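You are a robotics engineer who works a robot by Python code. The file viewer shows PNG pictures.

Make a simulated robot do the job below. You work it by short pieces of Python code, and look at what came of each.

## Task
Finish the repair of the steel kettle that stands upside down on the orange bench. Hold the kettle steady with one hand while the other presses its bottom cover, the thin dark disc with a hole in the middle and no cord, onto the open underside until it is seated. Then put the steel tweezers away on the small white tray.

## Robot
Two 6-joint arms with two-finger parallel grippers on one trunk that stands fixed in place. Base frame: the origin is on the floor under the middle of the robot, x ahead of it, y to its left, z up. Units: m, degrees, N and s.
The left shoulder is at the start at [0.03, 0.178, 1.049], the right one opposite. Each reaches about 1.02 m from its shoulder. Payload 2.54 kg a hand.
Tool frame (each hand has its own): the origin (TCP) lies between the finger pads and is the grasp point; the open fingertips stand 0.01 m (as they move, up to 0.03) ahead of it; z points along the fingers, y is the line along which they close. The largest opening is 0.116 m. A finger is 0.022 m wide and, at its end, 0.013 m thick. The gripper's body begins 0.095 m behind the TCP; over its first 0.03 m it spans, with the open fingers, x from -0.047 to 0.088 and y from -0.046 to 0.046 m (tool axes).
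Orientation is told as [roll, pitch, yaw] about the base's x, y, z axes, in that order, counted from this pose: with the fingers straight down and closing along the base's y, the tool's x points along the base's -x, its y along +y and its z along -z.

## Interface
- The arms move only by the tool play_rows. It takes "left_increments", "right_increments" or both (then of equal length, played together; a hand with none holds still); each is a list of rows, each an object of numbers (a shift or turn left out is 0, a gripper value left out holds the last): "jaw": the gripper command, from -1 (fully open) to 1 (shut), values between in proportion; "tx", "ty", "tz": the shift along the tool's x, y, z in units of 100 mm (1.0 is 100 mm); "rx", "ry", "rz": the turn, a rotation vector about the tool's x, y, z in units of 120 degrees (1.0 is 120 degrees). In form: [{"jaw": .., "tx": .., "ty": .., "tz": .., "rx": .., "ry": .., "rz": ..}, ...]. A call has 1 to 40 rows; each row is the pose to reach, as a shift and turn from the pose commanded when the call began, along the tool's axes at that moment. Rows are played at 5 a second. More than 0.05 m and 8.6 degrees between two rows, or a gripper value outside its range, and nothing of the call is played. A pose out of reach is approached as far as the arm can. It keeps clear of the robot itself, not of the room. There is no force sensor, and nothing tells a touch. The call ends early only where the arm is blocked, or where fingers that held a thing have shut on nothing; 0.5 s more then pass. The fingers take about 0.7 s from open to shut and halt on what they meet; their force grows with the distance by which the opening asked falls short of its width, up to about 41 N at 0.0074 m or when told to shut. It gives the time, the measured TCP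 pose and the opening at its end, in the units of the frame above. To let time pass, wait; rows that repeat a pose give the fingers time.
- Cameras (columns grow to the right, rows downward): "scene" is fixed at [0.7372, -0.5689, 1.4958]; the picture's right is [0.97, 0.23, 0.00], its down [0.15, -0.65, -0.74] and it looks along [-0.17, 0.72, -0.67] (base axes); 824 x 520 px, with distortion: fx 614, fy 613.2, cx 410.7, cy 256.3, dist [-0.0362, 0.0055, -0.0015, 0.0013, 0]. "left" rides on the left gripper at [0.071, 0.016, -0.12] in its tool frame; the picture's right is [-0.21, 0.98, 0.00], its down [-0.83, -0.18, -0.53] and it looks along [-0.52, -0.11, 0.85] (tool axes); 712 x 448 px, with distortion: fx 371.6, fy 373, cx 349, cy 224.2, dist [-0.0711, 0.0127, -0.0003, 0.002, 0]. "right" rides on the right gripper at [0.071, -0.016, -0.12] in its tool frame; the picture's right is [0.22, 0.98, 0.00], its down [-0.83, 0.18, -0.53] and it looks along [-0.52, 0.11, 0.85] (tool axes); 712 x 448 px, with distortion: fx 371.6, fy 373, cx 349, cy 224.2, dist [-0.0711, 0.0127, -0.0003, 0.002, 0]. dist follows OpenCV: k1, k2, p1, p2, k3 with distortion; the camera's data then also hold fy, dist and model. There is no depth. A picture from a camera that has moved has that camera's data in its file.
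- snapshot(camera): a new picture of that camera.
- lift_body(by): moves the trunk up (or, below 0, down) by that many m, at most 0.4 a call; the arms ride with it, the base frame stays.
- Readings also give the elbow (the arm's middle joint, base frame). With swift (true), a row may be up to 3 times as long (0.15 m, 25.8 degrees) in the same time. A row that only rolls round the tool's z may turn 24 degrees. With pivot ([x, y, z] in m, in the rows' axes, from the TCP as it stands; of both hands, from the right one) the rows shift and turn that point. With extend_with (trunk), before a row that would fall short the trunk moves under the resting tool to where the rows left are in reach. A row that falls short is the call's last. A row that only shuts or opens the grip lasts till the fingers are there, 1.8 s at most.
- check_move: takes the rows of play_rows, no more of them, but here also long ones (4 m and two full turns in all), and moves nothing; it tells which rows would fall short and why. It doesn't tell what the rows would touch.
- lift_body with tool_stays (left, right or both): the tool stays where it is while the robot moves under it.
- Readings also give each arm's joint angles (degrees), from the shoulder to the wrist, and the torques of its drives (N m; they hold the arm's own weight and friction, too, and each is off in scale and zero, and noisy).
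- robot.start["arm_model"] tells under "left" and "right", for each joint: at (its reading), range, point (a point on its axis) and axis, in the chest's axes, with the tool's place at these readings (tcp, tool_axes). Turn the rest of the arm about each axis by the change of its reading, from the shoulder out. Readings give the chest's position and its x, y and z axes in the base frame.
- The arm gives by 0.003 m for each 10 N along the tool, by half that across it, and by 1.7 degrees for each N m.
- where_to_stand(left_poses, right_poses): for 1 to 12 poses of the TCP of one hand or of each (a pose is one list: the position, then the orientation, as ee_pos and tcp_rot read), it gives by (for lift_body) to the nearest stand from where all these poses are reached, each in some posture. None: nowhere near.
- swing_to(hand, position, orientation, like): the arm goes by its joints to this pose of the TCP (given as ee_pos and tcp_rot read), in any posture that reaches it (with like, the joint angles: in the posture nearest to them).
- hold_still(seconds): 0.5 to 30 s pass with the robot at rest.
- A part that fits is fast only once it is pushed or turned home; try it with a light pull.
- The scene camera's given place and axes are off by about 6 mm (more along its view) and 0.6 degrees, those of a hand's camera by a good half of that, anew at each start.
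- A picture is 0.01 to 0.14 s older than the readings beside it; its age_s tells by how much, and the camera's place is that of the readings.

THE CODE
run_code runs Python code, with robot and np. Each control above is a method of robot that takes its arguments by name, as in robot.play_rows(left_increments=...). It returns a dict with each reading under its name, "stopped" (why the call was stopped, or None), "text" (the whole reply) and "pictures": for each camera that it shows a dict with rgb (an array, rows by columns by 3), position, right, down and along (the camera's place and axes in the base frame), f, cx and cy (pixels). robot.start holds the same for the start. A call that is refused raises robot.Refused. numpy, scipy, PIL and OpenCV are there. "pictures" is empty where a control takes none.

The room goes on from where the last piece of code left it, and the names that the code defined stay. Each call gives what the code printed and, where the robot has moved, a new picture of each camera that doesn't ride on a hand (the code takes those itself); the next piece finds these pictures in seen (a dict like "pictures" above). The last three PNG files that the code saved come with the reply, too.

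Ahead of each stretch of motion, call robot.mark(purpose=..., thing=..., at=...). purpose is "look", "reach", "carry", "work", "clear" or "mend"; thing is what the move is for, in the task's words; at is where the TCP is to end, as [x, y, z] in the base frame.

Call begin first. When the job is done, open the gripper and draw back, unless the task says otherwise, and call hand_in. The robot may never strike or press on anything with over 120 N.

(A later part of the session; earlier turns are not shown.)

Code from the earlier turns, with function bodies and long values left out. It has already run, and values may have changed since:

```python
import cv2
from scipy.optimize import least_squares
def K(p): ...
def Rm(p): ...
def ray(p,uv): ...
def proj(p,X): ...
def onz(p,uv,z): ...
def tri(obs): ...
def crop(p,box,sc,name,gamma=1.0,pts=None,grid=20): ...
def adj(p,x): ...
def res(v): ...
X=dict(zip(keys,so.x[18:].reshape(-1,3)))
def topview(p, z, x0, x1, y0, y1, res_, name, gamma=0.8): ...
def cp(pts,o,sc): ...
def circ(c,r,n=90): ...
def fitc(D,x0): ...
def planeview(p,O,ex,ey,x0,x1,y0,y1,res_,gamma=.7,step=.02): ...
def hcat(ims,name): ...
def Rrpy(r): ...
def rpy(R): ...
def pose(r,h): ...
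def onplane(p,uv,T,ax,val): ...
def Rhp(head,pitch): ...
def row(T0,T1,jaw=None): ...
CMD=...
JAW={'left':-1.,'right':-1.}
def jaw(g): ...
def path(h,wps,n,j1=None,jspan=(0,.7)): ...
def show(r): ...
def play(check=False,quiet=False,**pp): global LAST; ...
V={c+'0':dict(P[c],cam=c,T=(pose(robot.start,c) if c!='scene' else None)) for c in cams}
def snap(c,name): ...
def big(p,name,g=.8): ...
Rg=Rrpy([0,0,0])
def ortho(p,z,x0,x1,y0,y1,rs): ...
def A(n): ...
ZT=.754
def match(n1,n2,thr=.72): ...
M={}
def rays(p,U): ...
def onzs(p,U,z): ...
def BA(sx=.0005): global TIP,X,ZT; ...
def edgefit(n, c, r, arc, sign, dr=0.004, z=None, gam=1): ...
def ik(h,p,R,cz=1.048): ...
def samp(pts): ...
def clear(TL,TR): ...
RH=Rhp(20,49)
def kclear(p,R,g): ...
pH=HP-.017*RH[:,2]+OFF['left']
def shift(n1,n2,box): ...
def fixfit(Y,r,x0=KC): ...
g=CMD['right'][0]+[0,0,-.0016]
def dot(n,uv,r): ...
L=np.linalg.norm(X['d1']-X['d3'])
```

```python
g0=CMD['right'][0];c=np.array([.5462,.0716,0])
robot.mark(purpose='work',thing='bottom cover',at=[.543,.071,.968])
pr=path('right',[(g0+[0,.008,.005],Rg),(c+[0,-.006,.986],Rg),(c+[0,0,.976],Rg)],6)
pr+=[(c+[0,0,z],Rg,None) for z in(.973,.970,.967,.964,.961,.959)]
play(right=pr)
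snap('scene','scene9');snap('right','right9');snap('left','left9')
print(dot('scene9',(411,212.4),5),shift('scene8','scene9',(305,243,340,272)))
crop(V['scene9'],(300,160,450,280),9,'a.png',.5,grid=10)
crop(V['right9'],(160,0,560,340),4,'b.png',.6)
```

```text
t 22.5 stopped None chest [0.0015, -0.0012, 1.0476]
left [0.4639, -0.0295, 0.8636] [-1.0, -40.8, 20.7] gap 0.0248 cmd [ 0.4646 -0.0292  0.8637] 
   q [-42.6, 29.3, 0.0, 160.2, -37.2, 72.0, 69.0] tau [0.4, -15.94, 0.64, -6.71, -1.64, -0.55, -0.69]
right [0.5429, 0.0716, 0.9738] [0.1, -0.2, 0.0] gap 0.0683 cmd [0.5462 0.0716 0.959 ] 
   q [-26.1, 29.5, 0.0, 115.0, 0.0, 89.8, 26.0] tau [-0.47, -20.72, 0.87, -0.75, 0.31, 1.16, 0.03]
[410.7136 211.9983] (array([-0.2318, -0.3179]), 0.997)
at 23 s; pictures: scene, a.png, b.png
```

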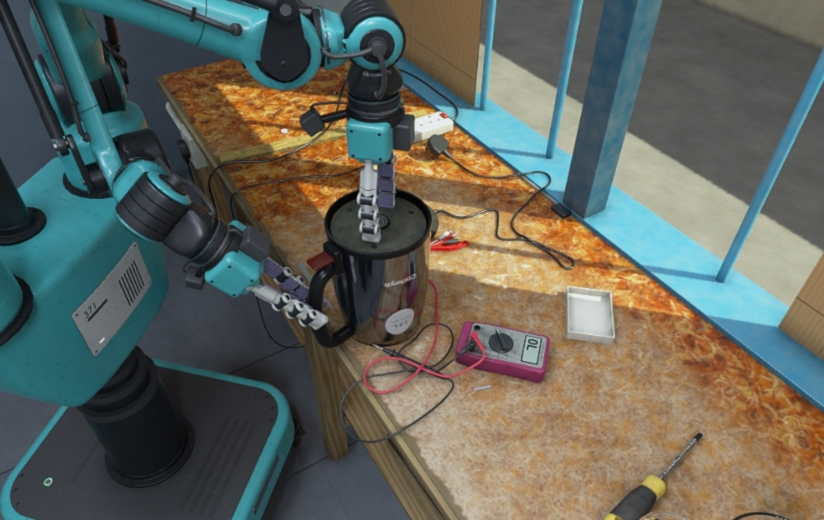

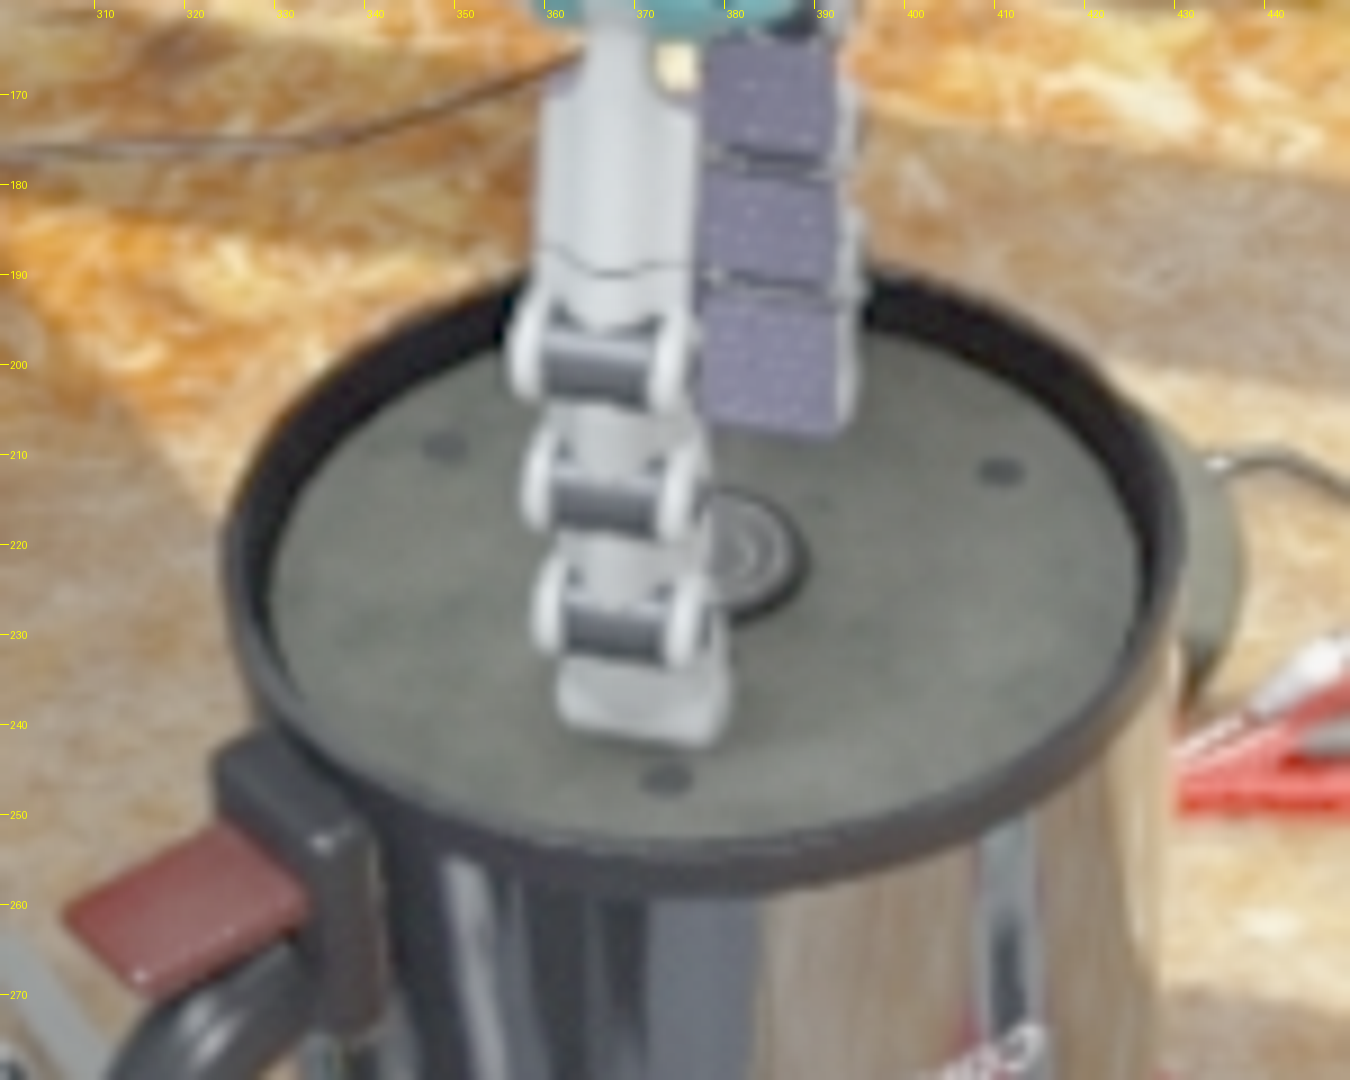

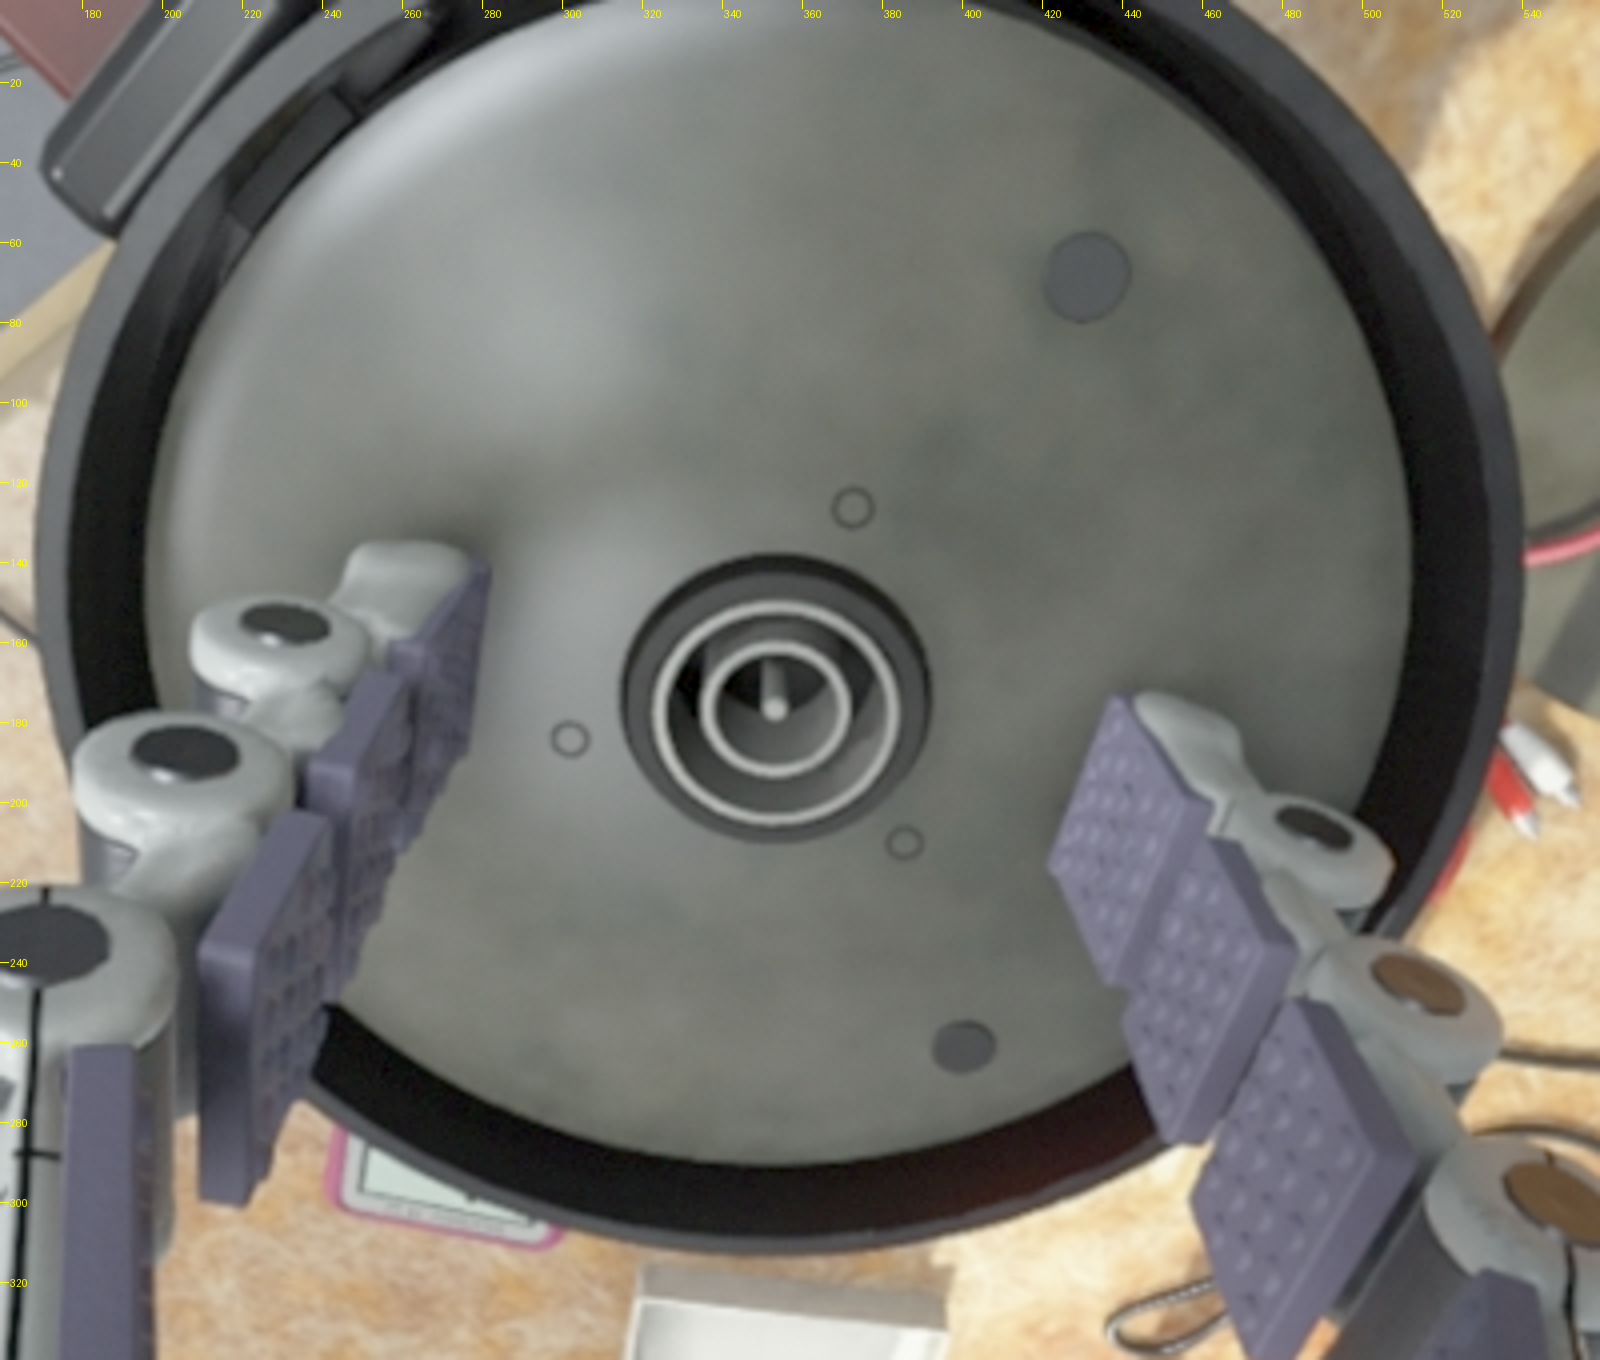

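```python
sc=cp([(865,252),(900,213),(978,235),(940,288)],(315,180),11);rt=cp([(765,797),(805,750),(838,770),(800,817)],(440,50),5)
for a,b in zip(sc,rt):
    x,e=tri([(A('scene0'),a),(A('right0'),b)]);print(x,e,np.linalg.norm(x[:2]-[.543,.0718]))
for a,b in zip(sc,np.roll(rt,-1,0)):
    x,e=tri([(A('scene0'),a),(A('right0'),b)]);print('alt',x,e,np.linalg.norm(x[:2]-[.543,.0718]))
print('tabA',X['tabA'],'conn',X['conn'],'dots over bench',X['d1'][2]-ZT,X['d3'][2]-ZT,X['s1'][2]-ZT,X['s3'][2]-ZT)
U9=[dot('right9',(431,68.6),16),dot('right9',(400.5,261),12)]
S9=[dot('scene9',(349,209.2),5),dot('scene9',(410.7,212),5)]
for a,b in zip(U9,S9):print(tri([(A('right9'),a),(A('scene9'),b)]))
print('pin',tri([(A('right9'),cp((774,708),(160,0),4)),(A('scene0'),(377.8,221.5))]))
crop(V['right0'],(585,192,615,220),24,'a.png',.4,grid=5)
```

```text
[0.5537 0.1166 0.9495] [0.0007 0.0007] 0.046061863297840226
[0.5503 0.1388 0.9336] [0.0041 0.0041] 0.06741275372727487
[0.5572 0.1601 0.9181] [0.0015 0.0015] 0.08948460048859419
[0.5606 0.1362 0.9341] [0.0044 0.0044] 0.06675209232636801
alt [0.5482 0.1346 0.9335] [0.0007 0.0007] 0.06297902282624371
alt [0.5507 0.1444 0.9337] [0.0003 0.0003] 0.07301434630947237
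alt [0.5627 0.141  0.9351] [0. 0.] 0.07193243651493016
alt [0.5602 0.1307 0.9337] [0.0004 0.0004] 0.06135211246538105
tabA [0.5554 0.1378 0.9337] conn [0.543  0.0715 0.9471] dots over bench 0.007987159176923386 0.008268682035116659 0.0072430635382007 0.006546580598707719
(array([0.4948, 0.0912, 0.9448]), array([0.0005, 0.0005]))
(array([0.5828, 0.1055, 0.9458]), array([0.0008, 0.0008]))
pin (array([0.5431, 0.0726, 0.9464]), array([0.0006, 0.0006]))
at 23 s; pictures: a.png
```

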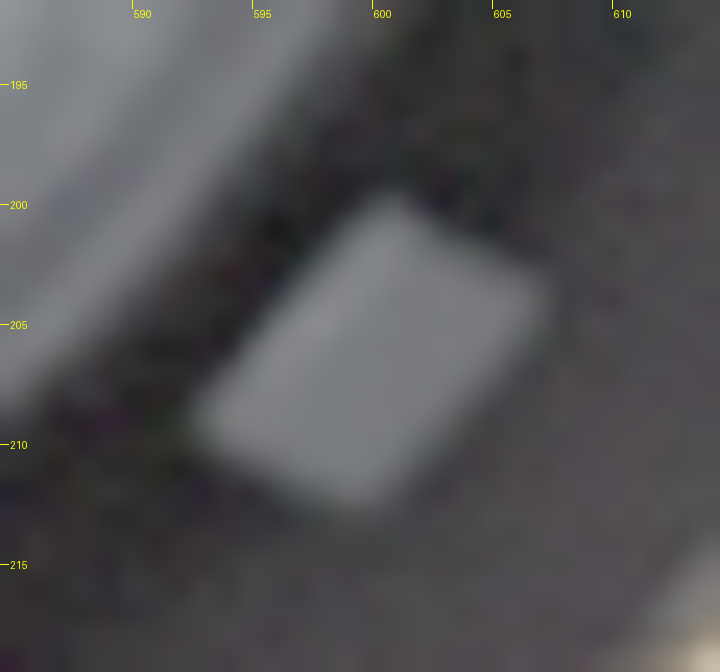

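```python
robot.mark(purpose='work',thing='bottom cover',at=[.543,.071,.971])
play(right=[(c+[0,0,z],Rg,None) for z in(.957,.955,.953)])
snap('scene','scene10');snap('right','right10')
def ringc(n,uv,r):
    g=V[n]['rgb'].astype('f4')[...,1];u,v=int(round(uv[0])),int(round(uv[1]));a=g[v-r:v+r+1,u-r:u+r+1];yy,xx=np.mgrid[-r:r+1,-r:r+1]
    w=np.clip(a-.8*a.max(),0,None);return np.array([u+(w*xx).sum()/w.sum(),v+(w*yy).sum()/w.sum()])
for k in('9','10'):
    print(k,dot('scene'+k,(411,212.4),5),dot('scene'+k,(349,209.2),5),shift('scene8','scene'+k,(305,243,340,272)),dot('right'+k,(431,68.6),16),dot('right'+k,(400.5,261),12),ringc('right'+k,(353,176.5),6))
crop(V['right10'],(160,0,560,340),4,'b.png',.6)
```

```text
t 23.4 stopped None chest [0.001, -0.0012, 1.0476]
left [0.4639, -0.0295, 0.8636] [-1.0, -40.8, 20.7] gap 0.0248 cmd [ 0.4646 -0.0292  0.8637] 
   q [-42.5, 29.4, 0.0, 160.3, -37.2, 72.0, 69.0] tau [-0.15, -15.33, 0.79, -6.37, -1.65, -0.45, -0.55]
right [0.5429, 0.0714, 0.9733] [0.2, -0.3, 0.0] gap 0.0689 cmd [0.5462 0.0716 0.953 ] 
   q [-26.0, 29.6, 0.0, 115.1, 0.1, 89.7, 25.9] tau [-0.69, -17.55, 0.7, 3.8, 0.48, 2.01, 0.0]
9 [410.7136 211.9983] [349.0881 209.2891] (array([-0.2318, -0.3179]), 0.997) [430.844   68.6346] [400.5821 261.1065] [353.2672 176.9175]
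10 [410.7504 211.9947] [349.1411 209.3276] (array([-0.2368, -0.3036]), 0.997) [431.4678  68.9   ] [400.9509 261.6116] [353.7202 177.3953]
at 23 s; pictures: scene, b.png
```

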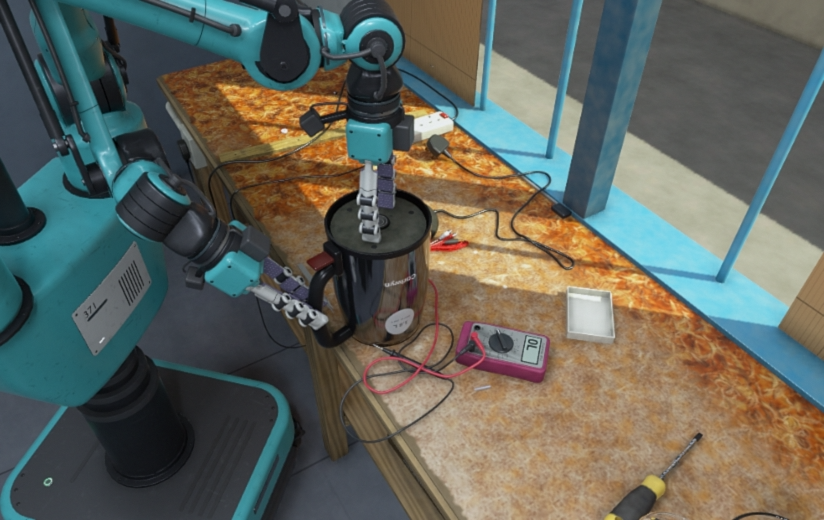

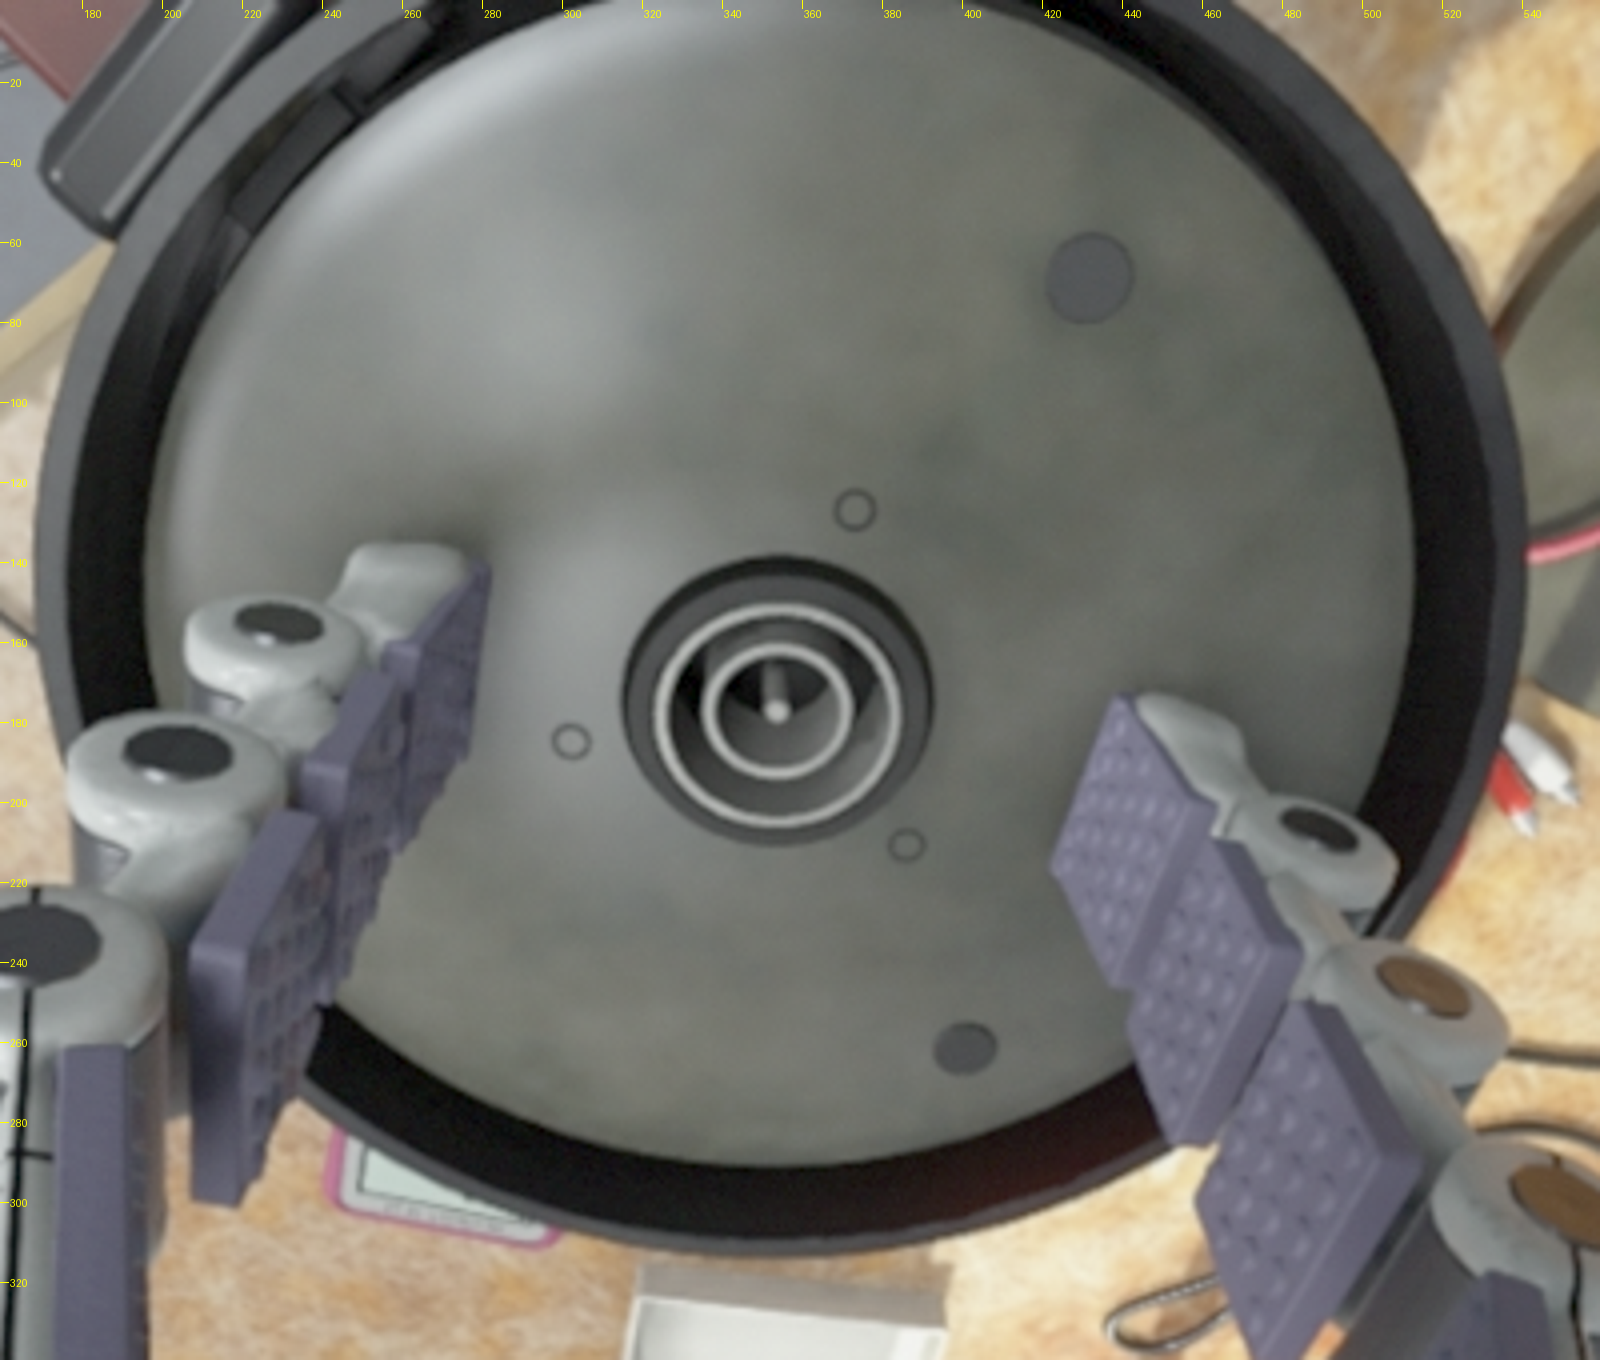

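```python
robot.mark(purpose='clear',thing='bottom cover',at=[.543,.071,1.01])
play(right=path('right',[(c+[0,0,1.01],Rg)],6))
snap('scene','scene11');snap('right','right11')
for k in('8','10','11'):
    print(k,dot('scene'+k,(411,212.4),5),dot('scene'+k,(373.7,246),5),dot('scene'+k,(349,209.2),5),shift('scene8','scene'+k,(305,243,340,272)),shift('scene8','scene'+k,(382,270,418,290)))
big(V['right11'],'b.png',.6)
crop(V['scene11'],(300,160,450,280),9,'a.png',.5,grid=10)
```

```text
t 24.6 stopped stopped in row 5 (right hand): the held thing left the tool; the commanded pose is now the measured one chest [0.002, -0.0008, 1.049]
left [0.4645, -0.0296, 0.8639] [-0.6, -40.7, 20.4] gap 0.0248 cmd [ 0.4646 -0.0292  0.8637] 
   q [-42.8, 29.0, 0.0, 160.0, -37.4, 72.2, 69.0] tau [1.14, -16.04, 0.73, -7.23, -1.78, -0.43, -0.44]
right [0.545, 0.0723, 1.0016] [0.1, 0.4, 0.0] gap 0.0652 cmd [0.5462 0.0716 1.01  ] 
   q [-26.0, 27.6, 0.0, 110.5, 0.1, 90.1, 25.9] tau [-0.35, -26.88, 0.96, -12.77, 0.08, 0.09, -0.03]
t: 24.6
left_ee_pos: [0.4645, -0.0296, 0.8639]
left_tcp_rot: [-0.6, -40.7, 20.4]
left_finger_gap: 0.0248
left_joint angles: [-42.8, 29.0, 0.0, 160.0, -37.4, 72.2, 69.0]
left_joint torques: [1.14, -16.04, 0.73, -7.23, -1.78, -0.43, -0.44]
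left_elbow: [0.1561, 0.0625, 1.3592]
right_ee_pos: [0.545, 0.0723, 1.0016]
right_tcp_rot: [0.1, 0.4, 0.0]
right_finger_gap: 0.0652
right_joint angles: [-26.0, 27.6, 0.0, 110.5, 0.1, 90.1, 25.9]
right_joint torques: [-0.35, -26.88, 0.96, -12.77, 0.08, 0.09, -0.03]
right_elbow: [0.1786, -0.1083, 1.3593]
right joints allow a turn about the tool's z of: [140.0, -190.0]
trunk travel left (down, up): [-0.097, 0.443]
chest position: [0.002, -0.0008, 1.049]
chest axes: [[1.0, 0.0, -0.0025], [0.0, 1.0, 0.0001], [0.0025, -0.0001, 1.0]]
stopped in row 5 (right hand): the held thing left the tool; the commanded pose is now the measured one
8 [411.0098 211.4841] [373.7829 246.3013] [349.5975 208.0076] (array([-0.0033,  0.0109]), 0.999) (array([-0.0101,  0.0002]), 1.0)
10 [410.7504 211.9947] [373.7812 245.1779] [349.1411 209.3276] (array([-0.2368, -0.3036]), 0.997) (array([-0.2807, -0.4006]), 0.99)
11 [411.1951 212.1681] [374.2584 246.5529] [349.7313 209.3539] (array([ 0.1673, -0.0671]), 0.996) (array([ 0.2946, -0.0831]), 0.995)
at 25 s; pictures: scene, b.png, a.png
```

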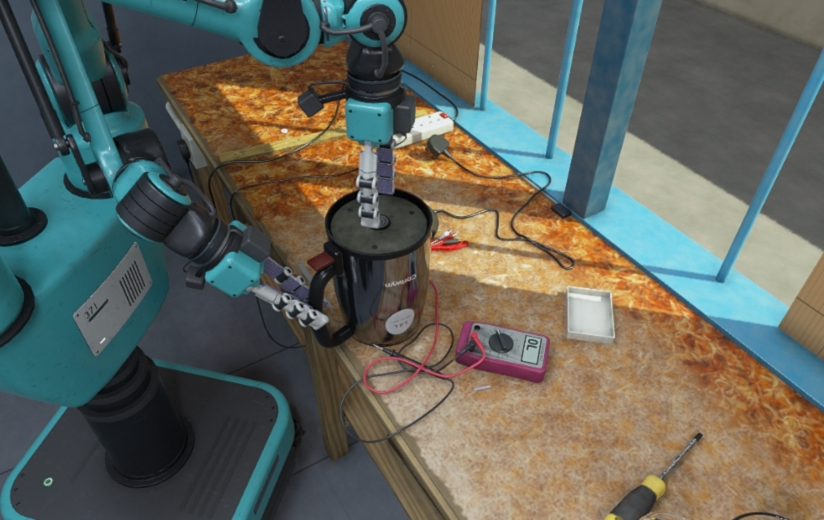

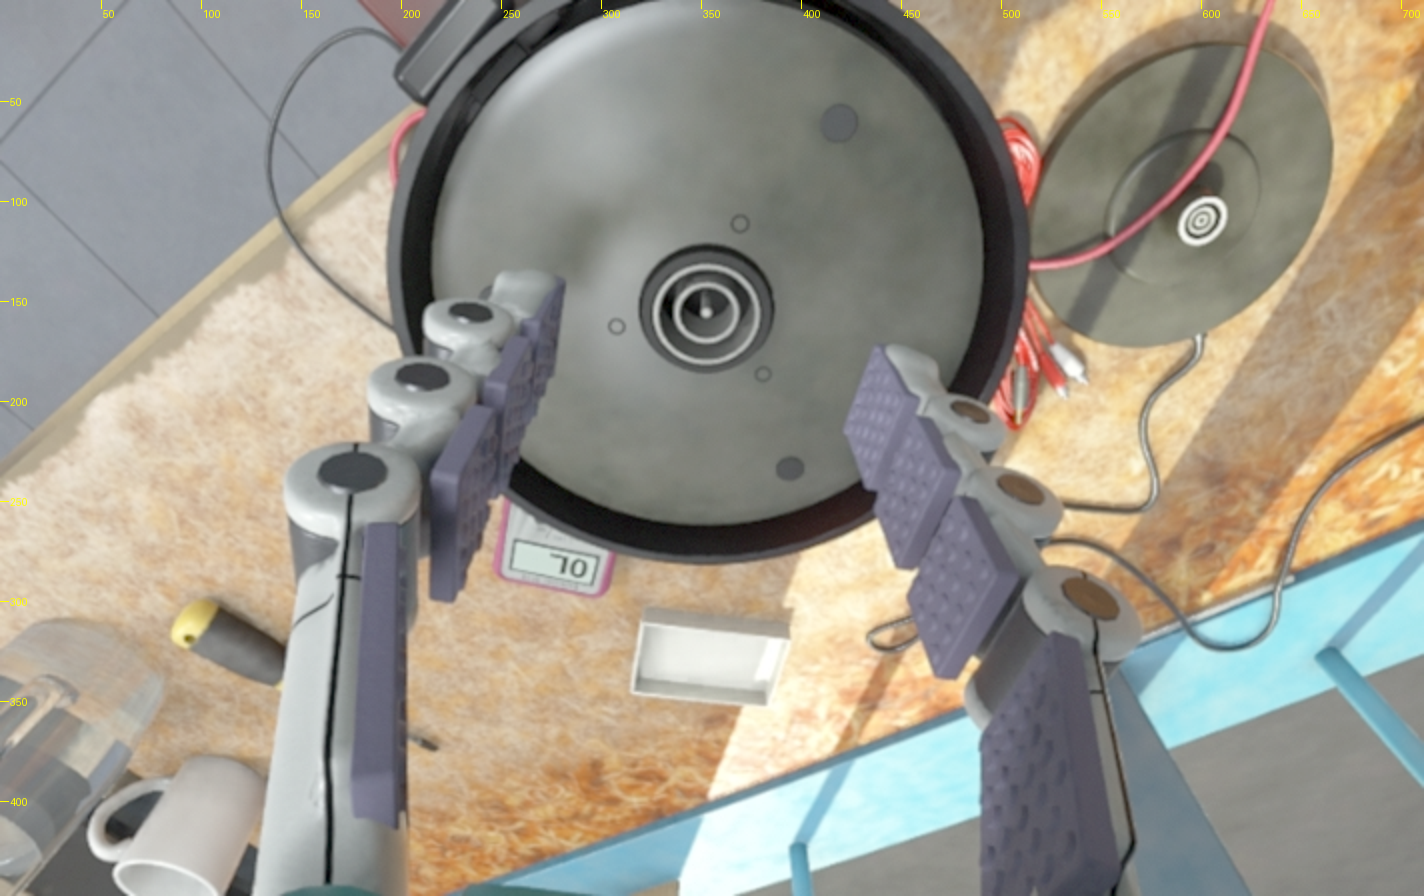

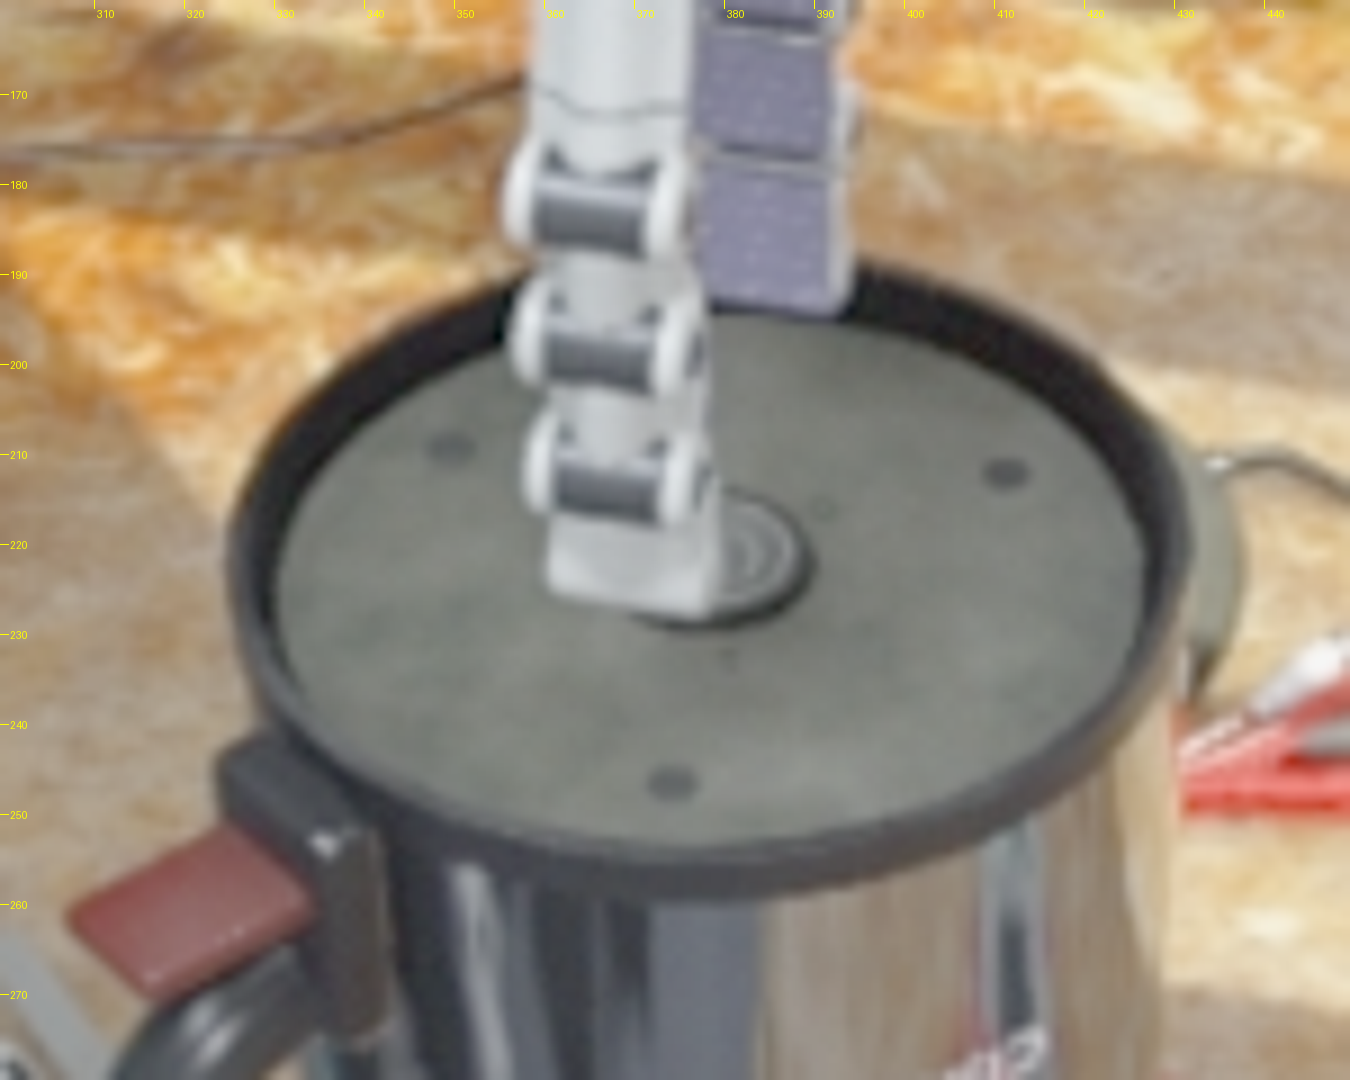

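```python
def ringfit(n,c,r,arc,sign,dr):
    p=A(n);g=p['rgb'].astype('f4').mean(2);c=np.array(c,float)
    for it in range(3):
        Y=[]
        for a in np.radians(arc):
            rr=np.linspace(r-dr,r+dr,61);Xs=c+np.c_[rr*np.cos(a),rr*np.sin(a),0*rr];U=proj(p,Xs).astype('f4')
            v=sign*cv2.GaussianBlur(cv2.remap(g,U[None,:,0],U[None,:,1],cv2.INTER_CUBIC),(0,0),2)[0];Y.append(Xs[v.argmax(),:2])
        Y=np.array(Y);s=least_squares(lambda v:np.linalg.norm(Y-v[:2],axis=1)-v[2],[*c[:2],r],loss='cauchy',f_scale=.0002);c[:2]=s.x[:2];r=s.x[2]
    return s.x
for n,u0,s1,s3,arc in [('right8',(442.5,190),(465.7,143.6),(393.2,195.4),np.r_[115:320:8]),('right10',(353.7,177.4),(373,127),(302,184.8),np.r_[0:360:10]),('right11',(352.7,156.3),(369.7,111.3),(308,162.7),np.r_[0:360:10])]:
    zc=.9475;zs=.9440
    k=ringfit(n,onz(A(n),u0,zc),.0128,arc,1,.0018)
    a=ringfit(n,onz(A(n),s1,zs),.002,np.r_[0:360:15],-1,.001);b=ringfit(n,onz(A(n),s3,zs),.002,np.r_[0:360:15],-1,.001)
    m=(a[:2]+b[:2])/2;d=b[:2]-a[:2];ctr=m+np.array([-d[1],d[0]])/(2*np.sqrt(3))
    print(n,'conn',k,'cover-conn mm',(ctr-k[:2])*1e3,'s dist',np.linalg.norm(d)*1e3,'view slope',(ctr-A(n)['position'][:2])/(A(n)['position'][2]-zs))
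for b in [(418,200,440,235),(320,200,327,235),(405,250,425,262)]:print(shift('scene8','scene11',b))
for b in [(405,207,417,216),(372,242,380,250)]:print(shift('scene8','scene11',b))
```

```text
right8 conn [0.5444 0.0727 0.0122] cover-conn mm [0.5568 1.0602] s dist 39.570548998623906 view slope [0.4347 0.3801]
right10 conn [0.5446 0.0722 0.0123] cover-conn mm [0.1261 0.0708] s dist 39.56164052629245 view slope [0.4646 0.1185]
right11 conn [0.5459 0.0725 0.0124] cover-conn mm [0.1099 0.0823] s dist 39.73902363254882 view slope [0.3885 0.0975]
(array([0.1743, 0.0095]), 0.997)
(array([ 0.1321, -0.0789]), 0.992)
(array([-0.2026,  0.2405]), 0.974)
(array([0.1288, 0.4982]), 0.913)
(array([0.0286, 0.5285]), 0.955)
at 25 s; pictures: none, as the robot has not moved
```

```python
CMD['right']=pose(LAST,'right')
print({k:X[k] for k in['twtip','twend','probe','t1','t2','t3','t4']},ZT)
heel=X['twend'];tip=X['twtip'];ud=(tip-heel)*[1,1,0];Ltw=np.linalg.norm(ud);ud/=Ltw;hd=np.degrees(np.arctan2(ud[1],ud[0]));print(Ltw,hd)
RT=Rhp(hd,80)
gp=np.array([*(heel+.058*ud)[:2],ZT]);pT=gp-.031*RT[:,2]+[0,0,.002]
hov=pT+[0,0,.07]
JL=JAW['left']
pl=[(CMD['left'][0],RH,jaw(.046))];JAW['left']=jaw(.046)
pl+=path('left',[(pH-.055*RH[:,2],RH),([.395,-.02,.915],Rhp(6,58)),([.385,.06,.89],Rhp(-24,73)),(hov,RT)],17,jaw(.028),(.35,.8));JAW['left']=JL
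park=np.array([.53,-.15,1.13])
pr=path('right',[([.545,.03,1.07],Rg),(park,Rg)],14);pr+=[pr[-1]]*4
for a,b in zip(pl,pr):
    ia,ib=ik('left',*a[:2]),ik('right',*b[:2])
    print(a[0].round(3),ia[1].round(),round(ia[2],3),b[0].round(3),*clear(a[:2],b[:2]),'elb %.3f'%np.linalg.norm(ia[0][1]-ib[0][1]),*kclear(a[0],a[1],(1-a[2])*.058))
print(pT,kclear(pT,RT,.028),ik('left',pT,RT)[1],ik('left',pT,RT,.999)[1])
play(check=True,left=pl,right=pr)
play(check=True,left=pl+[(pT,RT,None)],right=pr+pr[-1:])
print(robot.where_to_stand(left_poses=[[*map(float,pT),*map(float,rpy(RT))]])['text'])
```

```text
{'twtip': array([0.4647, 0.0589, 0.7572]), 'twend': array([0.3694, 0.155 , 0.7516]), 'probe': array([0.4344, 0.1437, 0.7543]), 't1': array([0.8365, 0.0951, 0.7641]), 't2': array([0.9061, 0.0998, 0.7646]), 't3': array([0.8313, 0.1958, 0.7635]), 't4': array([0.9008, 0.1989, 0.7639])} 0.7488555459257793
0.13533851003694508 -45.23528138289946
[ 0.465 -0.029  0.864] [-43.  30. 160.  73.] 0.285 [0.545 0.07  1.006] 0.144 1 1 elb 0.167 0.009 0.053
[ 0.461 -0.031  0.869] [-43.  28. 159.  73.] 0.284 [0.545 0.064 1.02 ] 0.15 1 1 elb 0.174 0.013 0.052
[ 0.451 -0.036  0.883] [-45.  25. 157.  74.] 0.281 [0.545 0.053 1.042] 0.164 1 1 elb 0.191 0.024 0.054
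[ 0.436 -0.041  0.902] [-47.  21. 153.  75.] 0.276 [0.545 0.038 1.062] 0.181 1 1 elb 0.214 0.039 0.051
[ 0.418 -0.039  0.91 ] [-48.  17. 152.  75.] 0.262 [0.545 0.022 1.076] 0.193 1 0 elb 0.238 0.052 0.06
[ 0.402 -0.03   0.914] [-46.  11. 150.  72.] 0.241 [0.544 0.003 1.088] 0.216 1 0 elb 0.277 0.059 0.068
[ 0.394 -0.018  0.915] [-41.   6. 148.  69.] 0.227 [ 0.543 -0.018  1.1  ] 0.223 4 4 elb 0.307 0.06 0.074
[ 0.391 -0.006  0.913] [-37.   4. 146.  68.] 0.22 [ 0.541 -0.041  1.11 ] 0.228 3 4 elb 0.325 0.057 0.079
[0.389 0.009 0.909] [-32.   3. 146.  68.] 0.215 [ 0.539 -0.066  1.118] 0.239 3 4 elb 0.337 0.055 0.086
[0.387 0.026 0.904] [-27.   2. 146.  69.] 0.213 [ 0.536 -0.093  1.125] 0.256 3 4 elb 0.343 0.052 0.094
[0.385 0.043 0.897] [-22.   3. 147.  71.] 0.213 [ 0.534 -0.117  1.128] 0.278 3 4 elb 0.345 0.051 0.104
[0.385 0.06  0.89 ] [-17.   5. 148.  73.] 0.216 [ 0.532 -0.135  1.13 ] 0.299 3 4 elb 0.345 0.051 0.115
[0.387 0.076 0.881] [-13.   7. 149.  76.] 0.222 [ 0.53  -0.146  1.13 ] 0.315 3 4 elb 0.343 0.049 0.114
[0.393 0.091 0.872] [-10.  10. 151.  78.] 0.23 [ 0.53 -0.15  1.13] 0.325 3 4 elb 0.341 0.039 0.113
[0.398 0.103 0.863] [ -8.  13. 152.  80.] 0.239 [ 0.53 -0.15  1.13] 0.33 3 4 elb 0.341 0.03 0.113
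[0.403 0.111 0.857] [ -6.  15. 153.  81.] 0.245 [ 0.53 -0.15  1.13] 0.334 3 4 elb 0.343 0.025 0.114
[0.406 0.116 0.853] [ -5.  17. 154.  82.] 0.249 [ 0.53 -0.15  1.13] 0.336 3 4 elb 0.344 0.023 0.115
[0.406 0.118 0.851] [ -5.  17. 154.  82.] 0.251 [ 0.53 -0.15  1.13] 0.337 3 4 elb 0.344 0.022 0.116
[0.4064 0.1176 0.7814] (np.float64(0.022), np.float64(0.123)) [ -4.9916  32.9883 170.4188  82.3832] [ -4.9916  21.6393 159.1     82.3832]
every row is in reach
left hand would fall short: row 19 (row 19: joint 3 at its end (1 is at the shoulder); short by 0.018 m and 0.0 degrees; the last pose is in reach with the trunk moved by -0.05 m; with extend_with the robot looks for a place from which the rows are in reach)
by: None
at 25 s; pictures: scene
```

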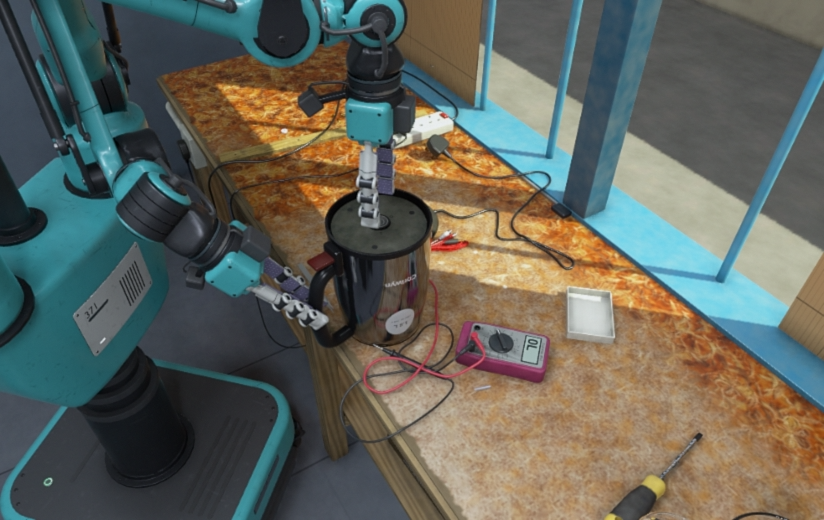

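```python
robot.mark(purpose='clear',thing='kettle',at=CMD['left'][0].tolist())
play(quiet=True,left=pl[:1])
robot.mark(purpose='reach',thing='steel tweezers',at=pT.tolist())
play(left=pl[1:],right=pr[:-1])
snap('scene','scene12');big(snap('left','left12'),'a.png',.9);big(snap('right','right12'),'b.png',.7)
```

```text
t 29.2 stopped None chest [0.0019, -0.0007, 1.0491]
left [0.405, 0.1176, 0.8509] [-0.6, -10.3, -45.2] gap 0.0275 cmd [0.4064 0.1176 0.8514] 
   q [-4.6, 17.1, 0.0, 154.4, 7.2, 82.4, -41.1] tau [1.24, -11.48, 1.15, -7.12, 0.15, -0.05, -0.29]
right [0.529, -0.1498, 1.129] [0.0, -0.2, 0.1] gap 0.0652 cmd [ 0.53 -0.15  1.13] 
   q [-3.3, 11.6, 0.0, 93.3, -0.1, 89.8, 3.1] tau [-0.61, -20.75, 0.96, -13.02, 0.06, 0.0, 0.02]
at 29 s; pictures: scene, a.png, b.png
```

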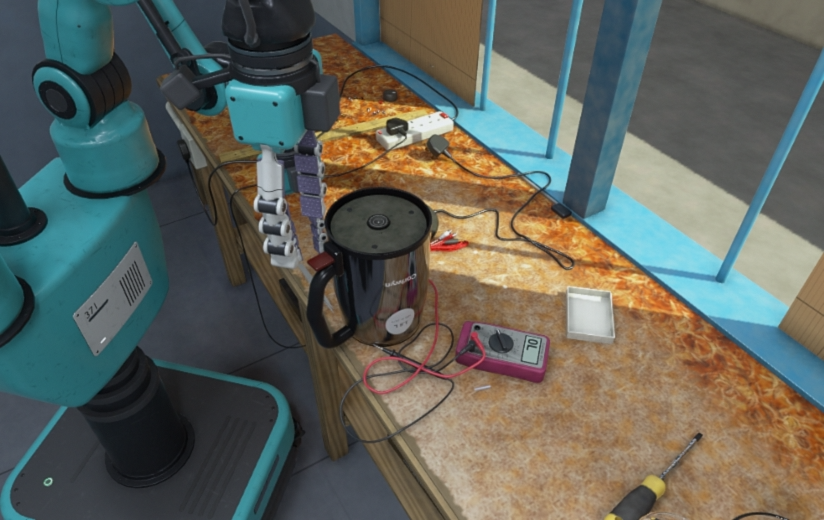

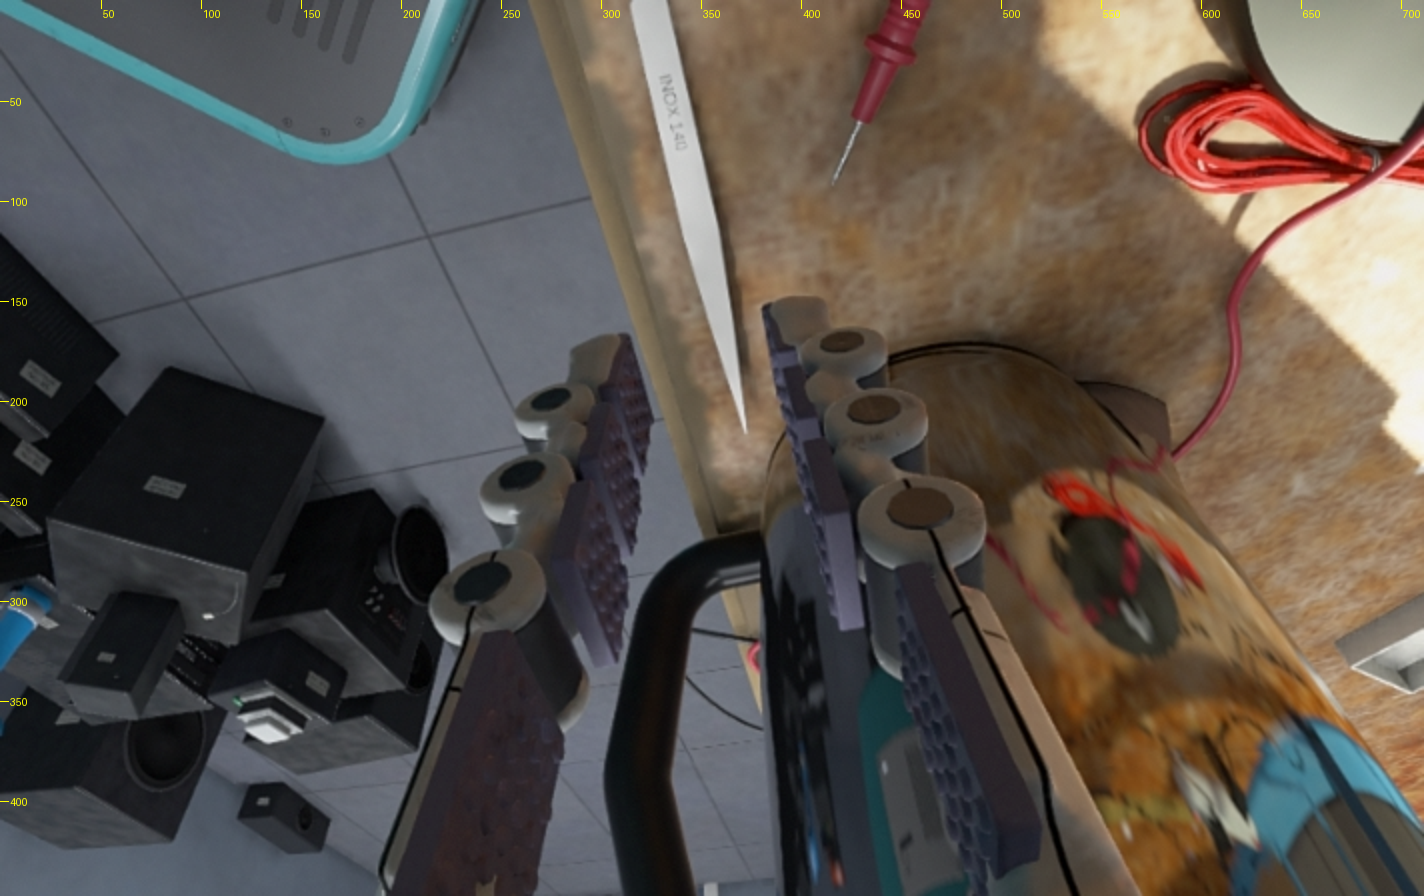

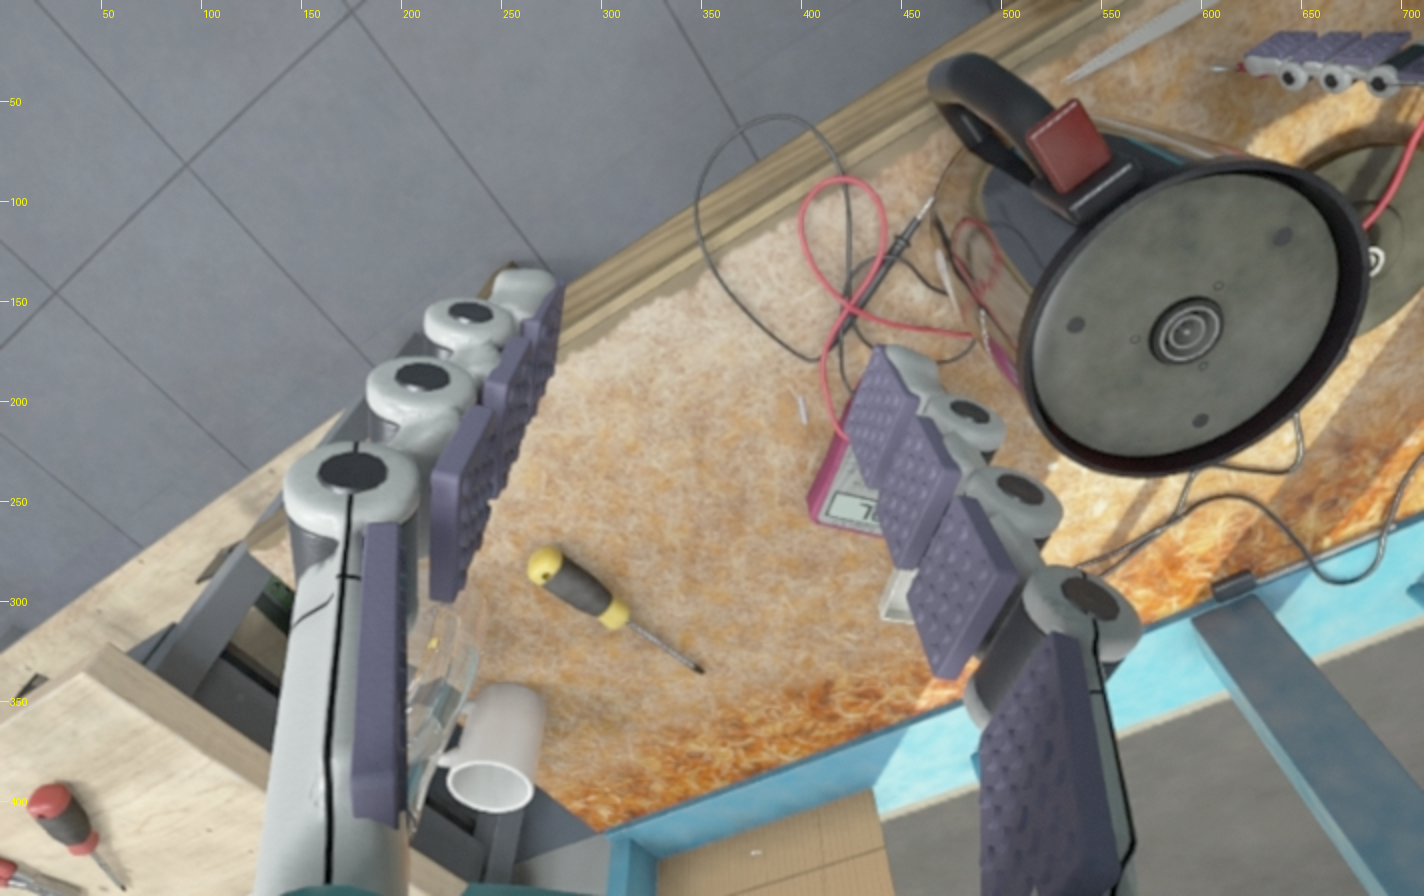

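```python
robot.mark(purpose='reach',thing='steel tweezers',at=pT.tolist())
LAST=robot.lift_body(by=-.05)
for h in CMD: CMD[h]=(CMD[h][0]+[0,0,-.05],CMD[h][1])
show(LAST)
p=snap('left','left13');big(p,'a.png',.9)
for pr_ in [('left0','left12'),('left0','left13'),('left12','left13'),('right0','left12')]:
    m=match(*pr_);print(pr_,len(m))
    if len(m):M[pr_]=m
crop(p,(270,0,470,270),4,'b.png',.8,grid=10)
```

```text
t 30.6 stopped None chest [0.0018, 0.0004, 0.9976]
left [0.4063, 0.1171, 0.7997] [-0.6, -10.3, -45.2] gap 0.0275 cmd [0.4064 0.1176 0.8014] 
   q [-4.8, 17.1, 0.0, 154.5, 7.1, 82.4, -41.0] tau [1.14, -11.85, 0.63, -7.0, 0.19, -0.15, -0.29]
right [0.5292, -0.1505, 1.0792] [0.0, -0.1, 0.1] gap 0.0652 cmd [ 0.53 -0.15  1.08] 
   q [-3.3, 11.6, 0.0, 93.5, -0.1, 89.8, 3.1] tau [0.13, -20.6, 0.89, -12.69, 0.07, 0.01, 0.01]
('left0', 'left12') 28
('left0', 'left13') 12
('left12', 'left13') 18
('right0', 'left12') 11
at 31 s; pictures: scene, a.png, b.png
```

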